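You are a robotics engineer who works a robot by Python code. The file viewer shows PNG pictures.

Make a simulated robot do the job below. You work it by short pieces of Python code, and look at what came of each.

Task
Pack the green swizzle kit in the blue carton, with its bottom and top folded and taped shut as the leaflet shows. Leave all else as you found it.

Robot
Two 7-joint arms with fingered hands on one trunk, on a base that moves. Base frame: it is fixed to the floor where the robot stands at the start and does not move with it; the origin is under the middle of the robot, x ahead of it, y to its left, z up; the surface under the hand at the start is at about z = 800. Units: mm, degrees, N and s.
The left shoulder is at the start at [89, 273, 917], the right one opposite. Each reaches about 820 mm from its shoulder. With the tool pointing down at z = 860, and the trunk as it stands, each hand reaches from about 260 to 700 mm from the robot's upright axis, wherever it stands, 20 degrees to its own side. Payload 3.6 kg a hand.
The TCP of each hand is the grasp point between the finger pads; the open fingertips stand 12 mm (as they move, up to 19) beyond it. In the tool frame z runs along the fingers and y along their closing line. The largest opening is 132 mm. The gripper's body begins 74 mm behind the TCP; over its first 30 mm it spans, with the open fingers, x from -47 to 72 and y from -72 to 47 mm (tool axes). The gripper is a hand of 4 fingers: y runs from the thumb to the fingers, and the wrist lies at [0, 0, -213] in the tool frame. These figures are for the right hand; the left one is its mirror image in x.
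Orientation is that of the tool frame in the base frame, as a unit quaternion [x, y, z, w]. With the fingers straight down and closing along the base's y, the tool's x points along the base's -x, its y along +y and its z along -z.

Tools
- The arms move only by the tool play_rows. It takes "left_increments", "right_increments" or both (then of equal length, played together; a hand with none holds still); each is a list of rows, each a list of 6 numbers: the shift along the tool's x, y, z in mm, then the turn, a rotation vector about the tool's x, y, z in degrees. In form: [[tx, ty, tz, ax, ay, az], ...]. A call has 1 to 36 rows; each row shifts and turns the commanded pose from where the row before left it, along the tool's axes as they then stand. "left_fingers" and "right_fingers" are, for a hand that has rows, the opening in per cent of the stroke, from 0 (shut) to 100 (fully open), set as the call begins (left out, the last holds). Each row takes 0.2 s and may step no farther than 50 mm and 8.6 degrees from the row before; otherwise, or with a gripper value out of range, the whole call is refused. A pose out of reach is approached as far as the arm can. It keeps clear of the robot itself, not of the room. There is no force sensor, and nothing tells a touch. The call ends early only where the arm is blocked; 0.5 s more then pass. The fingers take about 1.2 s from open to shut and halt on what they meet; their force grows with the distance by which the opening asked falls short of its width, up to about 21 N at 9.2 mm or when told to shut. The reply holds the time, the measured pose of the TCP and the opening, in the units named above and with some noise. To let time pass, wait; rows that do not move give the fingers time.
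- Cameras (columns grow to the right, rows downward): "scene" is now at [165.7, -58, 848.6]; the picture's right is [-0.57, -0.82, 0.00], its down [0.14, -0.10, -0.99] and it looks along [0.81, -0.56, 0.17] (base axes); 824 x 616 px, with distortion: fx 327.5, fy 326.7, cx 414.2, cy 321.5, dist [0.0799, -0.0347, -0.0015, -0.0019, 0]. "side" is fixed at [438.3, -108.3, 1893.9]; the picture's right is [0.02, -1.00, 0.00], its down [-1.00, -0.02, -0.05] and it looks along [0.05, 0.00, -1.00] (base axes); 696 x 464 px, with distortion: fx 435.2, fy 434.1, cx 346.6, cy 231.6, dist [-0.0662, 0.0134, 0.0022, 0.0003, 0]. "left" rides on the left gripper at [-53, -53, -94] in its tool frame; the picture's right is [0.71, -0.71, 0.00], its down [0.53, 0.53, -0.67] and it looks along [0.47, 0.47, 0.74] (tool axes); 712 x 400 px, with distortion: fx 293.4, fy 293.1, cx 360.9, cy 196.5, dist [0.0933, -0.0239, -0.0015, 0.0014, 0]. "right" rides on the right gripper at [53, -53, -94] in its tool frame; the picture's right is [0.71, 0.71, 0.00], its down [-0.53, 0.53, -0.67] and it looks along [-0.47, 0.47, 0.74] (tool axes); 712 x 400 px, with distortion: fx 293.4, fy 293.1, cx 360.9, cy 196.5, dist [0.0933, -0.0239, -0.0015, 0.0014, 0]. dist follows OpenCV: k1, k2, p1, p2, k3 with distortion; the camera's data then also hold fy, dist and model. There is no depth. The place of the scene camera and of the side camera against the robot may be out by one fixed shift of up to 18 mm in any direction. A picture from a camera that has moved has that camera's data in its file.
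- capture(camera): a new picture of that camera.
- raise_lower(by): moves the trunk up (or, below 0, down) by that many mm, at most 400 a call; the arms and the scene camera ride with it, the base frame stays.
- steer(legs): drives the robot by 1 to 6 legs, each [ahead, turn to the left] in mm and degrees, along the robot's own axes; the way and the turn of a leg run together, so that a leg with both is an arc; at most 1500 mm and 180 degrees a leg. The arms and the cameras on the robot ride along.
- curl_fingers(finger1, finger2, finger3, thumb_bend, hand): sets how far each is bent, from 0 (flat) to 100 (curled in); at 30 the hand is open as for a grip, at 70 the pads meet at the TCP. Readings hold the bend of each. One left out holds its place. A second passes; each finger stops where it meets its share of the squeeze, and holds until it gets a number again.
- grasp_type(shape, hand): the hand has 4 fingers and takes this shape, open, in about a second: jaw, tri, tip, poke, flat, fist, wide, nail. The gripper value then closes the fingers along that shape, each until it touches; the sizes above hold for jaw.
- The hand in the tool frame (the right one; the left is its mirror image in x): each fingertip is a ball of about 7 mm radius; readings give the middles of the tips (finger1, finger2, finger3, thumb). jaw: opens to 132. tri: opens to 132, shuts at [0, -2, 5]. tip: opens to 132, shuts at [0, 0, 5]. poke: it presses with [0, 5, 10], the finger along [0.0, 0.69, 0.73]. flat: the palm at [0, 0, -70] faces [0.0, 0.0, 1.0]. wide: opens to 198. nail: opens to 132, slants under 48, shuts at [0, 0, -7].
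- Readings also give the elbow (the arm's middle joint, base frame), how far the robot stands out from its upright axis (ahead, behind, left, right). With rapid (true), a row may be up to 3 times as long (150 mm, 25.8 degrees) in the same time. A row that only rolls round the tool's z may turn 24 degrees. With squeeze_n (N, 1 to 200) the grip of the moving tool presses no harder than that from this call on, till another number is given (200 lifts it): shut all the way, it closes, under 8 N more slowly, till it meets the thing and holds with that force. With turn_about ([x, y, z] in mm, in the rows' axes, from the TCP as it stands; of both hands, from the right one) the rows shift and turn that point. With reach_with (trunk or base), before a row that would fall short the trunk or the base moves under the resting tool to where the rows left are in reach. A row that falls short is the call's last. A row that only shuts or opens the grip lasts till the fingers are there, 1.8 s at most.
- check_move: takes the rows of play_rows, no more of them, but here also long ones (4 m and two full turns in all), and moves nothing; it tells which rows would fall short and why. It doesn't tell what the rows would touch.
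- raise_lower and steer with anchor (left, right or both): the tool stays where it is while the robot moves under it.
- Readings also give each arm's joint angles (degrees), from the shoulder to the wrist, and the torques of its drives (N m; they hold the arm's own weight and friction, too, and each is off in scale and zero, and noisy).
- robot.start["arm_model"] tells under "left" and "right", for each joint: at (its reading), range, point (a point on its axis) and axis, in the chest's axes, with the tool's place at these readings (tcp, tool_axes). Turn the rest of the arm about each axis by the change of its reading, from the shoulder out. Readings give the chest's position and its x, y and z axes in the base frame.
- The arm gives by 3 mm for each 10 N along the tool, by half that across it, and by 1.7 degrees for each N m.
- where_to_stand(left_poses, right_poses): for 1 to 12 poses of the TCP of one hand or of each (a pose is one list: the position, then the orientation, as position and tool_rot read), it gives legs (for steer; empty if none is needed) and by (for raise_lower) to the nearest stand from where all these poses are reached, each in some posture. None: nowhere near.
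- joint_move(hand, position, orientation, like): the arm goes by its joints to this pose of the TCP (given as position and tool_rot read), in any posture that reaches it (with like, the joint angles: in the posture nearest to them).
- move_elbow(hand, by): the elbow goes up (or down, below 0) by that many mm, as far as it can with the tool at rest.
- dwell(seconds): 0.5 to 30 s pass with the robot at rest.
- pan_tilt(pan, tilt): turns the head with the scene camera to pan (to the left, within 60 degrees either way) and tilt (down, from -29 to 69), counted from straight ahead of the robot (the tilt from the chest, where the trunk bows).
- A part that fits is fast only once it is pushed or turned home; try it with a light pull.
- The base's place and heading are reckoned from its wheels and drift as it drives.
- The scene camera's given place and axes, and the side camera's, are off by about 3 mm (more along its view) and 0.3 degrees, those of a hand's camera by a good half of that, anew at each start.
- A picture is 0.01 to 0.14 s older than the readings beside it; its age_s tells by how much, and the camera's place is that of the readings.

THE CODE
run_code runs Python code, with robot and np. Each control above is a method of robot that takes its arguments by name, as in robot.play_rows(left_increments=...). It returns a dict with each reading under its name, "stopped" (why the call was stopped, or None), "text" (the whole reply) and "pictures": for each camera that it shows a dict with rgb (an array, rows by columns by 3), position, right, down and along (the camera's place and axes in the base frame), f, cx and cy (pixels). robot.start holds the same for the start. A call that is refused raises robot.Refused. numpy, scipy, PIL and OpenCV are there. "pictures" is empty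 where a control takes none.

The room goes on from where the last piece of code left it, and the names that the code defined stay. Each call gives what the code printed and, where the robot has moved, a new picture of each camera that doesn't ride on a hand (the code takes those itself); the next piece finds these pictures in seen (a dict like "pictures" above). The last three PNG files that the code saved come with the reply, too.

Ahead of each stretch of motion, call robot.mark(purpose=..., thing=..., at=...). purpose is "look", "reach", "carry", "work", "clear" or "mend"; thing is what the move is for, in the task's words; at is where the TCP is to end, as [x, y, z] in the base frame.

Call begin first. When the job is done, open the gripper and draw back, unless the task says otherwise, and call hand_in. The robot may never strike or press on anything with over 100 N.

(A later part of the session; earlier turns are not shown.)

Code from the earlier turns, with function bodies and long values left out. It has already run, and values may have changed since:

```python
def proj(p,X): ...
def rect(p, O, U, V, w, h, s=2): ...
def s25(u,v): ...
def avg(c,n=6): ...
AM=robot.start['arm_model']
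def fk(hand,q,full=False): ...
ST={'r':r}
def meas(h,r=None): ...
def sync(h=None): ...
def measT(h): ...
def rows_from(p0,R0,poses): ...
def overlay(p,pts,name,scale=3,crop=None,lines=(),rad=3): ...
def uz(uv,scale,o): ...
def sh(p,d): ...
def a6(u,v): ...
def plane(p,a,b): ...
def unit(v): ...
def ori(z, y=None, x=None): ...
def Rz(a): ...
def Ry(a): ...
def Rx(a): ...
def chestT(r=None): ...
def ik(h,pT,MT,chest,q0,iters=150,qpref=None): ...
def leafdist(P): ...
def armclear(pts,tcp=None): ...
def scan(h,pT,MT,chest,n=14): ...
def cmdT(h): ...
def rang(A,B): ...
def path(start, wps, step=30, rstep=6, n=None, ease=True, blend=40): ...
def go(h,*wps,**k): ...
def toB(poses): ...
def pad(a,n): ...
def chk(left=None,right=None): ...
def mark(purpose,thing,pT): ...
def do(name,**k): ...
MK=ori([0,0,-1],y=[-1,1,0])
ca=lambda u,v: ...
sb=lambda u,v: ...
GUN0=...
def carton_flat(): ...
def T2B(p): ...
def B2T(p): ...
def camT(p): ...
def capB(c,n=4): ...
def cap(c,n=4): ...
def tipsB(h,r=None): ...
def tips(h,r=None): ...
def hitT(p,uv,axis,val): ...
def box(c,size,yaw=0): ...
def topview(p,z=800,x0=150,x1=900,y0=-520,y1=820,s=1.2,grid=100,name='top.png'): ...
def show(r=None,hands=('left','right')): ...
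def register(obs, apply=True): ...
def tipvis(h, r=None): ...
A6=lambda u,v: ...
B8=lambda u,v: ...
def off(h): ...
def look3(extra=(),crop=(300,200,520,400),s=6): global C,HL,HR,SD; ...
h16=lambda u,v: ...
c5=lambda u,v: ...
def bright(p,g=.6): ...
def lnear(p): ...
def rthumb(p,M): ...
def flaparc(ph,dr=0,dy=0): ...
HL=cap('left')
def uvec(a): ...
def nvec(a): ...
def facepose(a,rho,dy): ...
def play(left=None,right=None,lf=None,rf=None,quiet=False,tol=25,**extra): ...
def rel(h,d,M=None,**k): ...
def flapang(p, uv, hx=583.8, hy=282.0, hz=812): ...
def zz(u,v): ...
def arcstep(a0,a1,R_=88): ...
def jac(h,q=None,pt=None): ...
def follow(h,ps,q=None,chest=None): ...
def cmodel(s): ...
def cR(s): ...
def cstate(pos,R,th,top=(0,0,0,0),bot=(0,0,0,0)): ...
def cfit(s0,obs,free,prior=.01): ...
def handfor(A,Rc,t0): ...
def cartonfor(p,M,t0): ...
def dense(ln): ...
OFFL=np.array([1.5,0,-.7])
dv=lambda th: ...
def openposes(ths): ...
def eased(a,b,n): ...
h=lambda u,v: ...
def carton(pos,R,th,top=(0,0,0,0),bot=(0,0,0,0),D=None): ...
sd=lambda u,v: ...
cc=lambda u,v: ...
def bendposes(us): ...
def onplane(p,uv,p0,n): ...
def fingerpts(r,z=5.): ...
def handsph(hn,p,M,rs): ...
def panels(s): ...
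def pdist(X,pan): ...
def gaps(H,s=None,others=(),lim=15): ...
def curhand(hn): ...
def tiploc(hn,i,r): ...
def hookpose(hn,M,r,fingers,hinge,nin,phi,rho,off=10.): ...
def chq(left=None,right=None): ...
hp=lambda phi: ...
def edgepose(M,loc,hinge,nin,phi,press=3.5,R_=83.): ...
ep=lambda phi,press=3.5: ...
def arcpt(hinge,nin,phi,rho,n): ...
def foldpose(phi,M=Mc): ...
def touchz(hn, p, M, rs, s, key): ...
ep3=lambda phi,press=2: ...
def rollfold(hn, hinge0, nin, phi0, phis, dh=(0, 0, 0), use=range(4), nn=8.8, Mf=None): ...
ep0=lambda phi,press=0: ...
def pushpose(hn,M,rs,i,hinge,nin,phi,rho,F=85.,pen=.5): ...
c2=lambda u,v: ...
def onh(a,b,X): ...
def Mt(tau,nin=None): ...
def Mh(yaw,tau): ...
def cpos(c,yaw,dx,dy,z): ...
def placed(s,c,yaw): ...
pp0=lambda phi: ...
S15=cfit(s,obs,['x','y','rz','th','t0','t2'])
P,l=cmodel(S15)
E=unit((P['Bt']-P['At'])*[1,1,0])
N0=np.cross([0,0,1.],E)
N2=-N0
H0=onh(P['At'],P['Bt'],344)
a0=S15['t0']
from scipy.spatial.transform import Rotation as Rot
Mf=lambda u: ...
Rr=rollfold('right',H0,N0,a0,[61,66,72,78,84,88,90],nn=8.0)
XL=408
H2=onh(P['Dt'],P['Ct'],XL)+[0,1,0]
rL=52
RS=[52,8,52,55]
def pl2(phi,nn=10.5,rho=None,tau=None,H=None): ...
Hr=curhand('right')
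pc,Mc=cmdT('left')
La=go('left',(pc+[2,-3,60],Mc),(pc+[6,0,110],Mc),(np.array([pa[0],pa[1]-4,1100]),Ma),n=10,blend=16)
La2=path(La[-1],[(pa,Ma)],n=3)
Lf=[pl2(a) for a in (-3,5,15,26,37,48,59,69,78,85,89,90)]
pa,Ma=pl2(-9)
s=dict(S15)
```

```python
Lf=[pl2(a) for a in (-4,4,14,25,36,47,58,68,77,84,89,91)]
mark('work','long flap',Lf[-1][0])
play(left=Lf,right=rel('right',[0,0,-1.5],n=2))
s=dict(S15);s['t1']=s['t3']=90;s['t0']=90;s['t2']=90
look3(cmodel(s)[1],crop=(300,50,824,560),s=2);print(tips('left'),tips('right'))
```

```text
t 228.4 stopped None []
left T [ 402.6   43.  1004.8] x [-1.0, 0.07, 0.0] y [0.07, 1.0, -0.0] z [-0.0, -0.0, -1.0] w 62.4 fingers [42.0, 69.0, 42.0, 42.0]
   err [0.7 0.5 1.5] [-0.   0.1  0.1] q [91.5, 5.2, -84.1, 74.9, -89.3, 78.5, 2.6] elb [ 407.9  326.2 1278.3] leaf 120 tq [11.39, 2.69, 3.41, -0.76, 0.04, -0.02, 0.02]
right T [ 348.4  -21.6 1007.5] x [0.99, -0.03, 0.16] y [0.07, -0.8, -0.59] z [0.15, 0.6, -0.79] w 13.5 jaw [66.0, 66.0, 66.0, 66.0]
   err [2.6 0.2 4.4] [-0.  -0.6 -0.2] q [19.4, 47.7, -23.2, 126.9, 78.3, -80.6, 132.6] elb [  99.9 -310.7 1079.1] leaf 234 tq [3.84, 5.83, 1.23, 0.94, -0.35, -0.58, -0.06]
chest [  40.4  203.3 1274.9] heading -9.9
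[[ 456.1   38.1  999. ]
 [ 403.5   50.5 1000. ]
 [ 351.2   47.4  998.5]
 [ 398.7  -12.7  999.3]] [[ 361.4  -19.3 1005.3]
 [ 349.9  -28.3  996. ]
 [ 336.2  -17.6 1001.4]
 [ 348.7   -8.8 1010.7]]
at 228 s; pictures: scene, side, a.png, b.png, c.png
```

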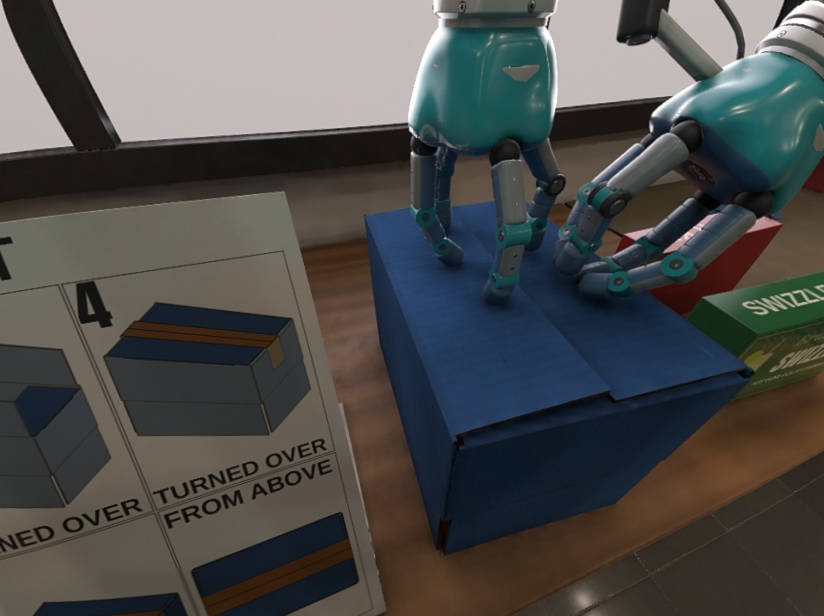

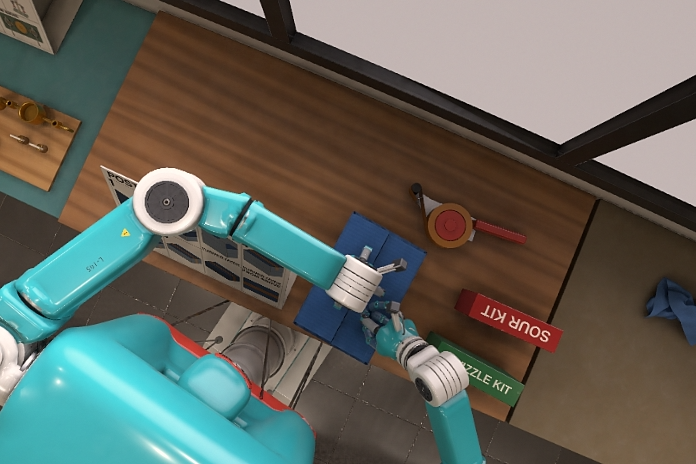

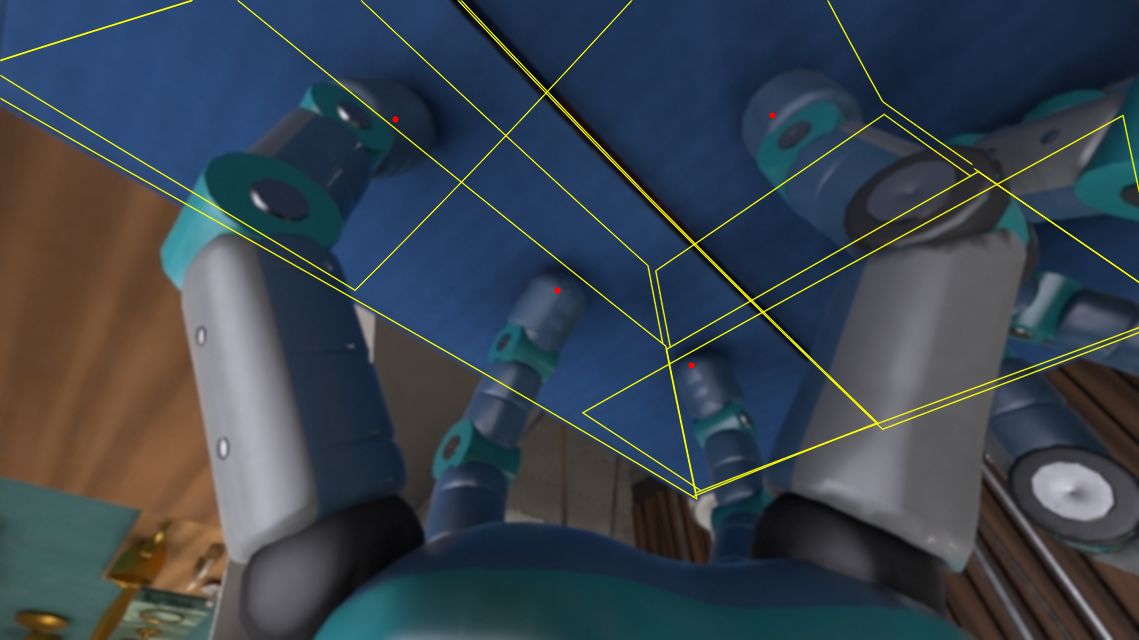

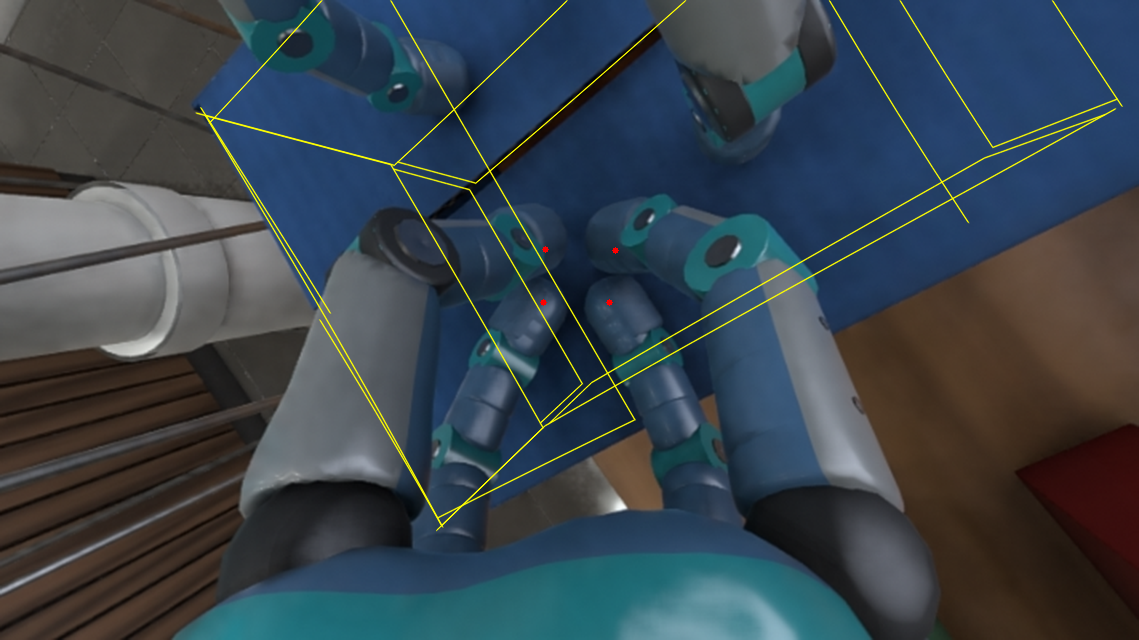

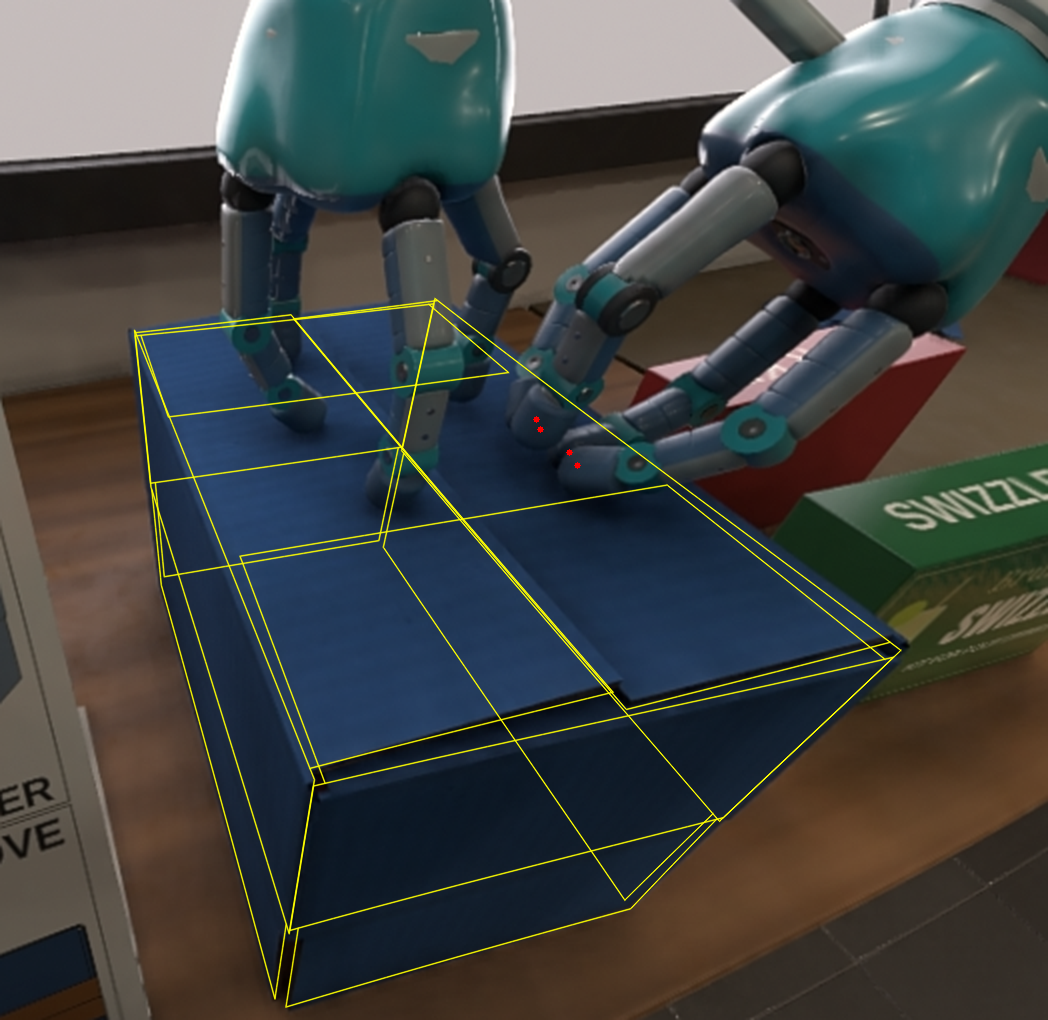

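```python
print(GUN0)
pics=[k for k,v in globals().items() if isinstance(v,dict) and 'rgb' in v];print(pics)
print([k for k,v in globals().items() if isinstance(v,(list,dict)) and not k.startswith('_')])
import os,glob;print(os.getcwd(),sorted(glob.glob('*.png')))
from PIL import Image
ims=[cap('side')['rgb'].astype(float) for i in range(6)]
im=np.mean(ims,0)[172:256,400:535];im=np.clip((im/255)**.7*255,0,255).astype(np.uint8)
Image.fromarray(im).resize((135*9,84*9),Image.LANCZOS).save('a.png')
```

```text
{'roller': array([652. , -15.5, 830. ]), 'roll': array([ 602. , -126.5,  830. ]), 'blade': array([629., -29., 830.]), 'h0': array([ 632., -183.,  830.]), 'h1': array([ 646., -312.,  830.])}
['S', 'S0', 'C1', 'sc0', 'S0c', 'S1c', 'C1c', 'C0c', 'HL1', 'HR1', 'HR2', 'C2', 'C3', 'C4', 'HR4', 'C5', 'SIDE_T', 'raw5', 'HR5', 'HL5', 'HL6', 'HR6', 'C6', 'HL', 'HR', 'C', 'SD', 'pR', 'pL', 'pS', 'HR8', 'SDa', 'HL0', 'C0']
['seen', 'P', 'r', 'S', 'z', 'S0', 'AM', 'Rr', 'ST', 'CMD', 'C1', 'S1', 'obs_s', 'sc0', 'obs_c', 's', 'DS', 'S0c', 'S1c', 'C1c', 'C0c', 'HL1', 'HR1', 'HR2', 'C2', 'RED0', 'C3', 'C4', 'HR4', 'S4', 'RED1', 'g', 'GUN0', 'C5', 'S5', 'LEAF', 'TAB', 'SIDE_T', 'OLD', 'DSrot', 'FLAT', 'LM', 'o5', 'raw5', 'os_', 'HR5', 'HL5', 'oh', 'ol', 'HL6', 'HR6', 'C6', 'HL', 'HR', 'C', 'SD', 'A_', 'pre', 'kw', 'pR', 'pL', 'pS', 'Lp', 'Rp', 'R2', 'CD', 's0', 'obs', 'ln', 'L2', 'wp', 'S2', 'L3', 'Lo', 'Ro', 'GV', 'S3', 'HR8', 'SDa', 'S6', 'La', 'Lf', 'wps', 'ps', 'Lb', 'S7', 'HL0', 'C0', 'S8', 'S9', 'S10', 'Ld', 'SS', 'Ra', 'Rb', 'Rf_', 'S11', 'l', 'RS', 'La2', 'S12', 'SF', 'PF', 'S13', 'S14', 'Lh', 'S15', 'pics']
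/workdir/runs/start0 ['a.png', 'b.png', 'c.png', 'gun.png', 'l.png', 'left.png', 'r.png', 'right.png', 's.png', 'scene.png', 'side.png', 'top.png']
at 228 s; pictures: a.png
```

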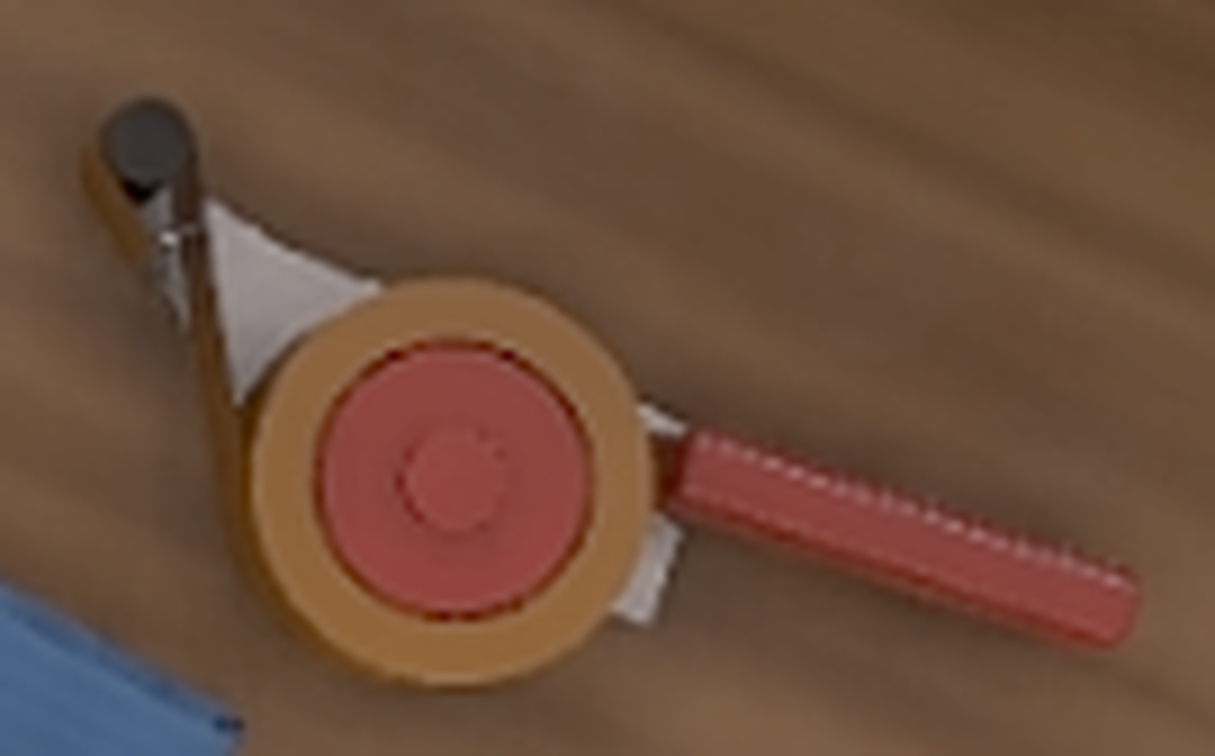

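View /workdir/runs/start0/gun.png

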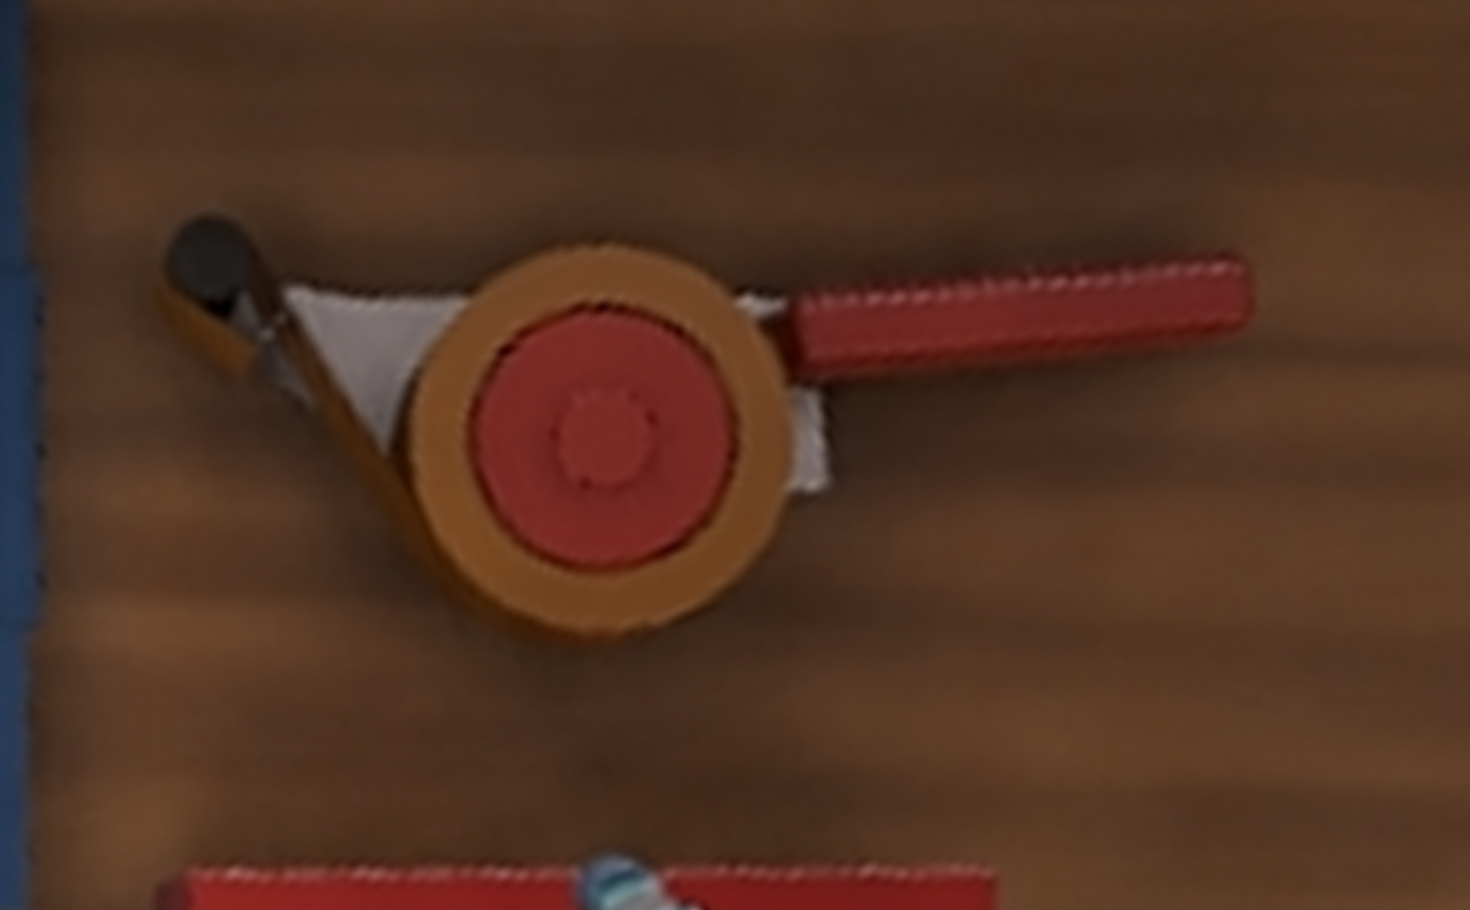

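```python
from PIL import ImageDraw
tiles=[]
for k in pics:
    p=globals()[k]
    try:
        uv=proj(p,[640,-50,830])[0];H_,W_=p['rgb'].shape[:2]
        d=np.linalg.norm(np.array(p['position'])-[640,-50,830])
        ok=0<uv[0]<W_ and 0<uv[1]<H_ and (np.array([640,-50,830])-np.array(p['position']))@np.array(p['along'])>0
        print(k,np.round(p['position']).tolist(),uv.round(),round(d),ok)
        if ok and d<620:
            w=p['f']*110/d;im=Image.fromarray(p['rgb']).crop((int(uv[0]-w),int(uv[1]-w),int(uv[0]+w),int(uv[1]+w))).resize((400,400),Image.LANCZOS)
            im=Image.fromarray((255*(np.array(im)/255)**.65).astype(np.uint8));ImageDraw.Draw(im).text((5,5),k,fill=(255,255,0));tiles.append(im)
    except Exception as e: print(k,e)
n=len(tiles);W_=4;sheet=Image.new('RGB',(400*W_,400*((n+W_-1)//W_)))
for i,t in enumerate(tiles): sheet.paste(t,(400*(i%W_),400*(i//W_)))
sheet.save('a.png')
```

```text
S [438.0, -108.0, 1894.0] [325. 173.] 1084 True
S0 [438.0, -108.0, 1894.0] [325. 173.] 1084 True
C1 [172.0, -17.0, 1144.0] [386. 275.] 565 True
sc0 [166.0, -58.0, 849.0] [165. 397.] 475 True
S0c [429.0, -103.0, 1888.0] [327. 169.] 1080 True
S1c [429.0, -103.0, 1888.0] [327. 169.] 1080 True
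C1c [166.0, -12.0, 1136.0] [388. 268.] 566 True
C0c [160.0, -53.0, 841.0] [171. 390.] 480 True
HL1 [382.0, -91.0, 1465.0] [ 178. -268.] 687 False
HR1 [266.0, -323.0, 1487.0] [335. 159.] 804 True
HR2 [345.0, -340.0, 1070.0] [249. 281.] 478 True
C2 [166.0, -12.0, 1138.0] [388. 269.] 567 True
C3 [166.0, -12.0, 1136.0] [388. 269.] 566 True
C4 [166.0, -12.0, 1136.0] [388. 269.] 566 True
HR4 [258.0, -544.0, 1069.0] [276. 346.] 668 True
C5 [233.0, 73.0, 1135.0] [284. 303.] 523 True
SIDE_T [436.0, 69.0, 1888.0] [425. 199.] 1084 True
raw5 [239.0, 68.0, 1143.0] [284. 310.] 522 True
HR5 [98.0, -292.0, 1234.0] [466. 250.] 718 True
HL5 [373.0, -111.0, 1467.0] [181. -81.] 693 False
HL6 [608.0, 597.0, 964.0] [381. 421.] 661 False
HR6 [508.0, -12.0, 946.0] [ 41. -63.] 180 False
C6 [199.0, 160.0, 1133.0] [442. 263.] 574 True
HL [452.0, -14.0, 1099.0] [-10000. -10000.] 331 False
HR [383.0, -36.0, 1121.0] [837. -91.] 389 False
C [198.0, 160.0, 1136.0] [442. 265.] 577 True
SD [436.0, 69.0, 1888.0] [425. 199.] 1084 True
pR [469.0, 249.0, 958.0] [188. 477.] 367 False
pL [633.0, 370.0, 922.0] [352. 406.] 429 False
pS [436.0, 69.0, 1888.0] [425. 199.] 1084 True
HR8 [472.0, -161.0, 1161.0] [423.  38.] 387 True
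SDa [436.0, 69.0, 1888.0] [425. 199.] 1084 True
HL0 [553.0, -33.0, 1198.0] [355.  63.] 379 True
C0 [199.0, 160.0, 1134.0] [442. 264.] 575 True
at 228 s; pictures: a.png
```

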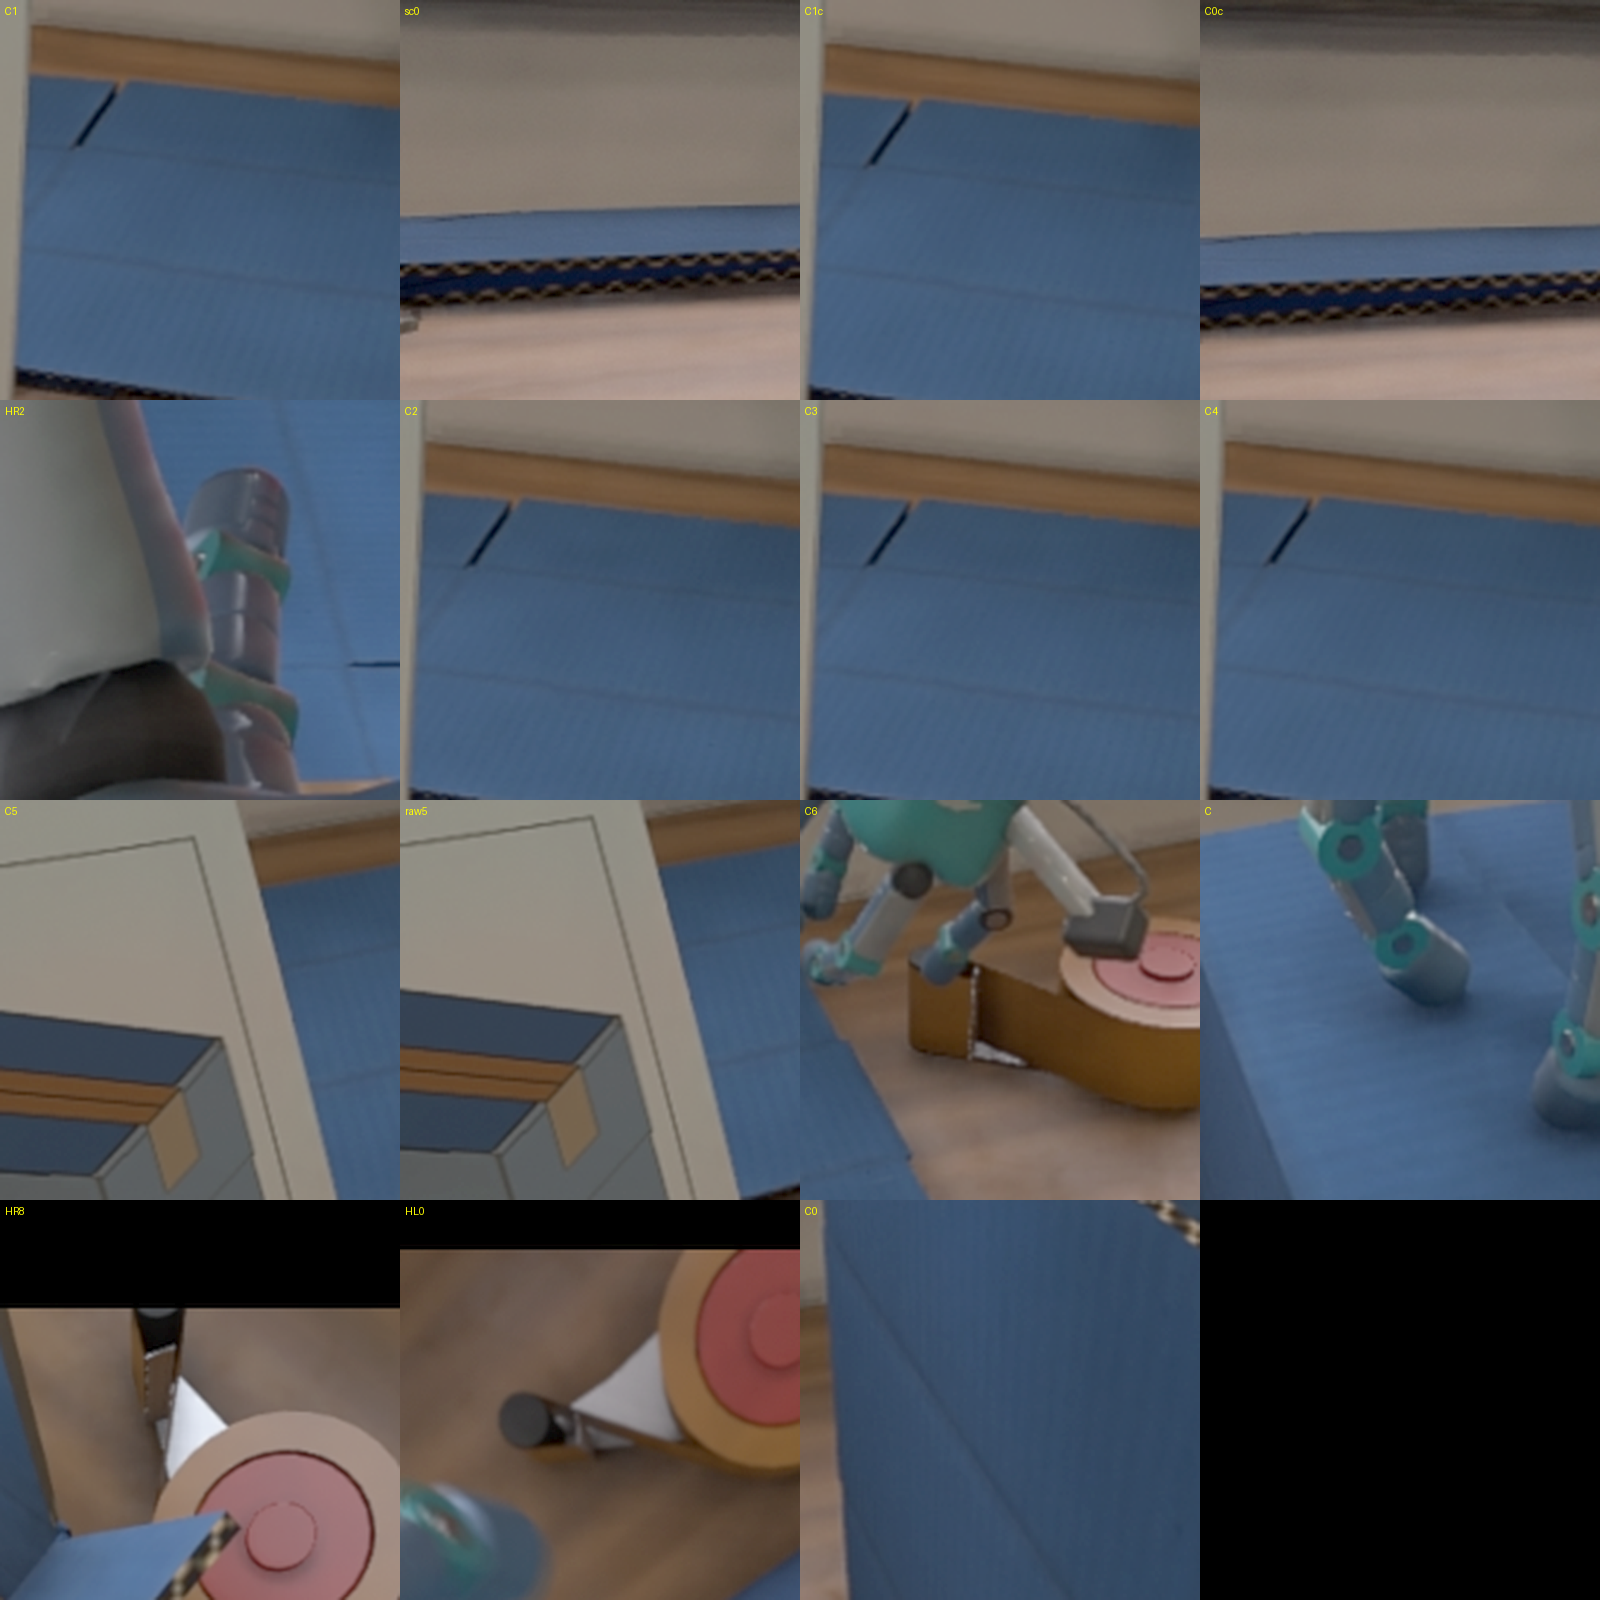

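```python
print([(np.round(q,1).tolist(),r) for q,r in fingerpts(13)])
print([j['range'] for j in AM['right']['joints']] if 'joints' in AM['right'] else AM['right'])
print(ST['r']['text'])
```

```text
[([13.0, 5.0], 8.5), ([19.8, -1.7], 8.5), ([26.5, -8.3], 8), ([33.2, -21.8], 9), ([39.8, -35.3], 11), ([38.2, -50.5], 10), ([36.6, -65.8], 10), ([35.0, -81.0], 11)]
{'at': [136.98, 83.92, -67.94, 111.39, 138.39, -115.23, -18.65], 'range': [[-66.0, 170.0], [-23.0, 147.0], [-147.0, 147.0], [2.0, 144.0], [-164.0, 164.0], [-115.0, 115.0], [-172.0, 172.0]], 'point': [[18.8, -214.5, 1.3], [32.5, -272.3, 34.6], [57.7, -346.4, 85.9], [125.3, -501.7, 226.8], [153.0, -437.8, 293.8], [189.5, -270.1, 388.1], [201.9, -270.0, 334.5]], 'axis': [[-0.0003, -0.9553, 0.2956], [0.7317, -0.2017, -0.6511], [0.2689, -0.7923, 0.5477], [-0.9134, -0.0294, 0.406], [0.1864, 0.8564, 0.4814], [0.9232, -0.3203, 0.2124], [0.2245, 0.0011, -0.9745]], 'slides': [False, False, False, False, False, False, False], 'tcp': [237.3, -269.9, 180.6], 'tool_axes': [[-0.9745, 0.0005, -0.2245], [0.0002, 1.0, 0.0012], [0.2245, 0.0011, -0.9745]]}
time: 228.4
left_position: [373.8, -116.1, 1004.8]
left_tool_rot: [0.241, 0.971, 0.0, -0.001]
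left_width: 62.4
left_shape: fingers
left_bend: [42.0, 69.0, 42.0, 42.0]
left_fingertips: [[-53.7, -1.0, 5.7], [-0.3, 7.6, 4.8], [51.6, 0.7, 6.4], [-0.1, -55.8, 5.5]]
left_joint angles: [91.5, 5.2, -84.1, 74.9, -89.3, 78.5, 2.6]
left_joint torques: [11.39, 2.69, 3.41, -0.76, 0.04, -0.02, 0.02]
left_elbow: [492.5, 141.1, 1278.3]
right_position: [298.2, -153.4, 1007.5]
right_tool_rot: [0.928, -0.183, 0.144, -0.291]
right_width: 13.5
right_shape: jaw
right_bend: [66.0, 66.0, 66.0, 66.0]
right_fingertips: [[12.4, 0.4, 5.0], [-0.2, 12.3, 5.3], [-13.1, -0.5, 5.4], [0.4, -12.1, 5.1]]
right_joint angles: [19.4, 47.7, -23.2, 126.9, 78.3, -80.6, 132.6]
right_joint torques: [3.84, 5.83, 1.23, 0.94, -0.35, -0.58, -0.06]
right_elbow: [-45.6, -318.2, 1079.1]
left joints allow a turn about the tool's z of: [170.0, -170.0]
right joints allow a turn about the tool's z of: [40.0, -300.0]
trunk travel left (down, up): [-551.0, 125.0]
robot x, y, heading: [107.9, 176.8, -33.6]
stands out: [468.0, 259.0, 353.0, 574.0]
chest position: [106.6, 176.3, 1274.9]
chest axes: [[0.8339, -0.5519, -0.0041], [0.5519, 0.8339, -0.0002], [0.0035, -0.0021, 1.0]]
head pan, tilt: [-10.0, 42.0]
at 228 s; pictures: none, as the robot has not moved
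```

```python
Z=np.array([0,0,1.])
G_home=np.array([[0,-1,0],[-1,0,0],[0,0,-1.]]).T;o_home=np.array([652,-15.5,830.])
hd=unit(np.array([129,-14,0.]));gc=np.array([167,20,0.])+hd*45
def grip(k=0,tau=0):
    # tool frame in the gun frame; k: quarter turns of the camera away from the handle's end
    z=np.array([0,0,1.]);hp=np.cross(z,hd);x=(hd+hp)/2**.5;y=(-hd+hp)/2**.5
    M=np.array([x,y,z]).T@Rz(90*k);return Rot.from_rotvec(hd*np.radians(tau)).as_matrix()@M
def Gb(beta,E):
    b=np.radians(beta);g1=-np.cos(b)*E+np.sin(b)*Z;g2=np.sin(b)*E+np.cos(b)*Z;return np.array([g1,g2,np.cross(g1,g2)]).T
def toolpose(o,G,MG,pg=None): return o+G@(gc if pg is None else pg),G@MG
c_now,Cm_now=chestT()
def stance(hdg,z,back=0):
    e=Rz(hdg)@np.array([1.,0,0]);return np.array([41,203,z])-back*e,Rz(hdg+9.9)@Cm_now
print(toolpose(o_home,G_home,grip(0)),MK)
P,l=cmodel(S15);Mfar=(P['Bt']+P['Ct'])/2;Mnear=(P['At']+P['Dt'])/2;print(Mfar,Mnear)
def tst(name,p,M,ch,n=8):
    o=scan('right',p,M,ch,n)
    print(name,p.round().tolist(),'wr',(p-213*M[:,2]).round().tolist(),'n',len(o),[x[1].round().tolist() for x in o[:2]])
for k in (0,):
  for hdg,z in ((3,1200),(5,1200),(5,1272),(8,1272)):
    print('---',hdg,z)
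    ch=stance(hdg,z)
    for tau in (0,8):
        tst(f'pick{tau}',*toolpose(o_home,G_home,grip(k,tau)),ch)
        for b in (100,112): tst(f'far{tau} {b}',*toolpose(Mfar+14*E-55*Z,Gb(b,E),grip(k,tau)),ch)
```

```text
(array([ 636.9, -227.2,  830. ]), array([[-0.6, -0.8,  0. ],
       [-0.8,  0.6,  0. ],
       [ 0. ,  0. , -1. ]])) [[-0.7 -0.7  0. ]
 [-0.7  0.7  0. ]
 [-0.   0.  -1. ]]
[517.1  10.2 988.2] [257.4  29.6 988.2]
--- 3 1200
pick0 [637.0, -227.0, 830.0] wr [637.0, -227.0, 1043.0] n 2 [[56.0, 41.0, -41.0, 35.0, 63.0, -81.0, -140.0], [76.0, 44.0, -119.0, 35.0, 133.0, -60.0, -143.0]]
far0 100 [583.0, 5.0, 1139.0] wr [567.0, -207.0, 1139.0] n 8 [[42.0, 55.0, -27.0, 79.0, 149.0, -65.0, 61.0], [38.0, 42.0, -7.0, 79.0, 128.0, -75.0, 73.0]]
far0 112 [624.0, 2.0, 1124.0] wr [608.0, -210.0, 1124.0] n 8 [[45.0, 38.0, -8.0, 63.0, 126.0, -81.0, 78.0], [46.0, 40.0, -11.0, 63.0, 129.0, -79.0, 77.0]]
pick8 [637.0, -227.0, 830.0] wr [607.0, -230.0, 1041.0] n 5 [[77.0, 53.0, -115.0, 52.0, -58.0, 47.0, 46.0], [74.0, 6.0, 107.0, 52.0, -70.0, -72.0, 172.0]]
far8 100 [583.0, 5.0, 1139.0] wr [596.0, -207.0, 1137.0] n 7 [[53.0, 57.0, -44.0, 69.0, 164.0, -74.0, 51.0], [49.0, 53.0, -33.0, 69.0, 154.0, -76.0, 57.0]]
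far8 112 [624.0, 2.0, 1124.0] wr [637.0, -210.0, 1116.0] n 8 [[52.0, 31.0, 0.0, 49.0, 120.0, -96.0, 75.0], [55.0, 44.0, -32.0, 49.0, 151.0, -85.0, 64.0]]
--- 5 1200
pick0 [637.0, -227.0, 830.0] wr [637.0, -227.0, 1043.0] n 3 [[66.0, 52.0, -88.0, 42.0, 104.0, -66.0, -135.0], [54.0, 47.0, -48.0, 42.0, 72.0, -79.0, -136.0]]
far0 100 [583.0, 5.0, 1139.0] wr [567.0, -207.0, 1139.0] n 8 [[41.0, 60.0, -30.0, 82.0, 155.0, -62.0, 58.0], [37.0, 53.0, -17.0, 82.0, 142.0, -67.0, 66.0]]
far0 112 [624.0, 2.0, 1124.0] wr [608.0, -210.0, 1124.0] n 8 [[46.0, 52.0, -28.0, 67.0, 148.0, -71.0, 69.0], [44.0, 48.0, -20.0, 66.0, 141.0, -73.0, 73.0]]
pick8 [637.0, -227.0, 830.0] wr [607.0, -230.0, 1041.0] n 5 [[52.0, 56.0, -58.0, 56.0, 79.0, -67.0, -128.0], [79.0, 56.0, -122.0, 56.0, -52.0, 43.0, 45.0]]
far8 100 [583.0, 5.0, 1139.0] wr [596.0, -207.0, 1137.0] n 7 [[41.0, 31.0, 9.0, 72.0, 116.0, -94.0, 76.0], [40.0, 38.0, -1.0, 72.0, 126.0, -87.0, 72.0]]
far8 112 [624.0, 2.0, 1124.0] wr [637.0, -210.0, 1116.0] n 6 [[55.0, 51.0, -42.0, 54.0, 161.0, -81.0, 60.0], [56.0, 52.0, -45.0, 54.0, 164.0, -81.0, 59.0]]
--- 5 1272
pick0 [637.0, -227.0, 830.0] wr [637.0, -227.0, 1043.0] n 0 []
far0 100 [583.0, 5.0, 1139.0] wr [567.0, -207.0, 1139.0] n 8 [[31.0, 33.0, 3.0, 76.0, 118.0, -82.0, 68.0], [31.0, 35.0, 0.0, 76.0, 120.0, -80.0, 67.0]]
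far0 112 [624.0, 2.0, 1124.0] wr [608.0, -210.0, 1124.0] n 8 [[40.0, 24.0, 15.0, 59.0, 104.0, -94.0, 75.0], [41.0, 42.0, -19.0, 59.0, 137.0, -77.0, 65.0]]
pick8 [637.0, -227.0, 830.0] wr [607.0, -230.0, 1041.0] n 2 [[65.0, 48.0, -106.0, 41.0, -60.0, 45.0, 42.0], [48.0, 45.0, -53.0, 41.0, 74.0, -62.0, -136.0]]
far8 100 [583.0, 5.0, 1139.0] wr [596.0, -207.0, 1137.0] n 7 [[37.0, 36.0, -5.0, 66.0, 127.0, -88.0, 61.0], [39.0, 20.0, 21.0, 66.0, 101.0, -104.0, 69.0]]
far8 112 [624.0, 2.0, 1124.0] wr [637.0, -210.0, 1116.0] n 8 [[54.0, 47.0, -48.0, 44.0, 164.0, -86.0, 51.0], [47.0, 35.0, -10.0, 44.0, 128.0, -94.0, 63.0]]
--- 8 1272
pick0 [637.0, -227.0, 830.0] wr [637.0, -227.0, 1043.0] n 1 [[50.0, 43.0, -48.0, 30.0, 72.0, -70.0, -142.0]]
far0 100 [583.0, 5.0, 1139.0] wr [567.0, -207.0, 1139.0] n 8 [[26.0, 44.0, -6.0, 80.0, 131.0, -73.0, 64.0], [27.0, 47.0, -10.0, 80.0, 135.0, -71.0, 61.0]]
far0 112 [624.0, 2.0, 1124.0] wr [608.0, -210.0, 1124.0] n 6 [[36.0, 46.0, -17.0, 65.0, 139.0, -75.0, 66.0], [35.0, 31.0, 10.0, 64.0, 112.0, -89.0, 75.0]]
pick8 [637.0, -227.0, 830.0] wr [607.0, -230.0, 1041.0] n 7 [[45.0, 52.0, -57.0, 48.0, 78.0, -60.0, -132.0], [63.0, 55.0, -105.0, 49.0, 116.0, -43.0, -134.0]]
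far8 100 [583.0, 5.0, 1139.0] wr [596.0, -207.0, 1137.0] n 7 [[35.0, 24.0, 21.0, 71.0, 105.0, -102.0, 70.0], [32.0, 39.0, -3.0, 70.0, 128.0, -87.0, 63.0]]
far8 112 [624.0, 2.0, 1124.0] wr [637.0, -210.0, 1116.0] n 7 [[43.0, 44.0, -21.0, 51.0, 143.0, -87.0, 60.0], [41.0, 39.0, -9.0, 51.0, 131.0, -91.0, 65.0]]
at 228 s; pictures: none, as the robot has not moved
```

```python
# seam from the left camera
sp=np.array([onplane(HL,h(u,v),[0,0,990.5],Z) for u,v in ((462,2),(620,170),(800,352))]);print(sp)
P,l=cmodel(S15);seamY=lambda X:onh(Mnear,Mfar,X)[1];print([round(seamY(x),1) for x in sp[:,0]])
lam=38;ML=Mt(lam);XL=410
tipT=np.array([XL,seamY(XL)-9,998.5]);pL=tipT-ML@tiploc('left',1,13)
print(pL,pL-213*ML[:,2])
pc,Mc=cmdT('left');t0_=pc+Mc@tiploc('left',1,8)
Ls=[]
for u,w in zip((.1,.25,.42,.6,.76,.9,.98,1),(0,.05,.15,.35,.58,.8,.95,1)):
    M=Mt(lam*u);tp=t0_*(1-w)+(tipT-OFFL*[1,1,0])*w;tp[2]=998.5-5*max(0,(w-.8)/.2);Ls.append((tp-M@tiploc('left',1,8+5*u),M))
Hr=curhand('right');s=dict(S15);s['t1']=s['t3']=s['t0']=s['t2']=90
for i,(p,M) in enumerate(Ls):
    r_=max(13,52-7*i);print(p.round(),gaps(handsph('left',p+OFFL,M,[r_,13,r_,r_]),s,[Hr],10))
print(chq(left=Ls))
q=follow('left',Ls)[-1];print(q[0].round(),q[3])
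for hdg,z in ((-5,1272),(0,1272),(5,1272),(5,1207)):
    o=ik('left',*Ls[-1],stance(hdg,z),q[0]);q=o;print(hdg,z,o[0].round(),round(o[1],1),round(armclear(o[2],Ls[-1][0])),o[2][3].round())
```

```text
[[456.5  14.  990.5]
 [410.6  17.8 990.5]
 [321.5  25.  990.5]]
[np.float64(14.7), np.float64(18.2), np.float64(24.8)]
[ 409.5    2.1 1010.4] [ 419.2  132.8 1178.3]
[ 402.   42. 1004.] {'t0': (3.6, 'f4.0'), 't1': (3.1, 'f1.0'), 't2': (-0.7, 'f2.0'), 't3': (5.7, 'f3.0'), 'hand': (11.8, 'f4.3', 'f1.3')}
[ 402.   40. 1005.] {'t0': (8.5, 'f4.0'), 't1': (4.1, 'f1.0'), 't2': (-1.0, 'f2.0'), 'hand': (15.6, 'f4.2', 'f1.2')}
[ 403.   36. 1006.] {'t0': (10.0, 'f3.0'), 't1': (5.4, 'f1.0'), 't2': (-1.2, 'f2.0'), 'hand': (19.3, 'f4.2', 'f1.3')}
[ 404.   28. 1007.] {'t0': (5.6, 'f1.0'), 't1': (6.8, 'f1.0'), 't2': (-1.2, 'f2.0')}
[ 405.   19. 1009.] {'t0': (2.7, 'f2.0'), 't1': (8.5, 'f1.0'), 't2': (-1.0, 'f2.0')}
[ 407.   10. 1010.] {'t0': (-0.7, 'f2.0'), 't2': (-0.7, 'f2.0')}
[ 408.    4. 1007.] {'t0': (-4.2, 'f2.0'), 't1': (9.6, 'f1.0'), 't2': (-3.0, 'f2.1')}
[ 408.    2. 1005.] {'t0': (-5.4, 'f2.0'), 't1': (8.4, 'f1.0'), 't2': (-4.3, 'f2.1'), 'hand': (19.3, 'f3.1', 'f1.1')}
every row is in reach
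[  76.   18.  -79.   91. -106.   45.    4.] 90.1257411068482
-5 1272 [  77.   13.  -79.   86. -102.   46.   -3.] 0.0 90 [ 402.  419. 1212.]
0 1272 [ 78.   7. -78.  79. -97.  46. -10.] 0.0 90 [ 376.  417. 1210.]
5 1272 [ 79.   1. -77.  73. -93.  48. -17.] 0.0 90 [ 349.  412. 1208.]
5 1207 [ 85.   3. -73.  77. -91.  52. -13.] 0.1 90 [ 358.  416. 1180.]
at 228 s; pictures: scene, side
```

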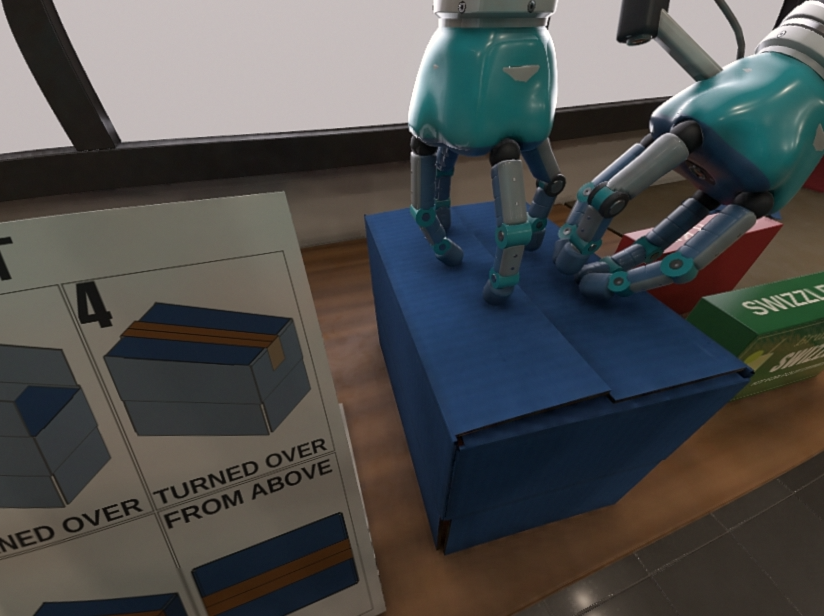

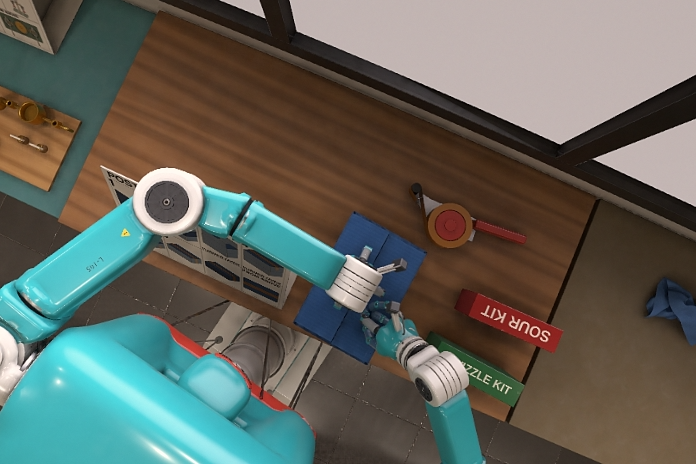

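```python
HR=cap('right');SD=cap('side');HL=cap('left')
def br(p,crop,s,name,g=.6):
    im=p['rgb'][crop[1]:crop[3],crop[0]:crop[2]];im=(255*(im/255)**g).astype(np.uint8)
    Image.fromarray(im).resize((int(im.shape[1]*s),int(im.shape[0]*s)),Image.LANCZOS).save(name)
br(HR,(0,0,356,400),2.5,'a.png');br(SD,(180,280,380,464),5,'b.png');br(HL,(356,200,712,400),3,'c.png')
print(HR['position'],HL['position'])
```

```text
[ 383.3  -36.  1121.4] [ 451.5  -13.7 1099.3]
at 228 s; pictures: a.png, b.png, c.png
```

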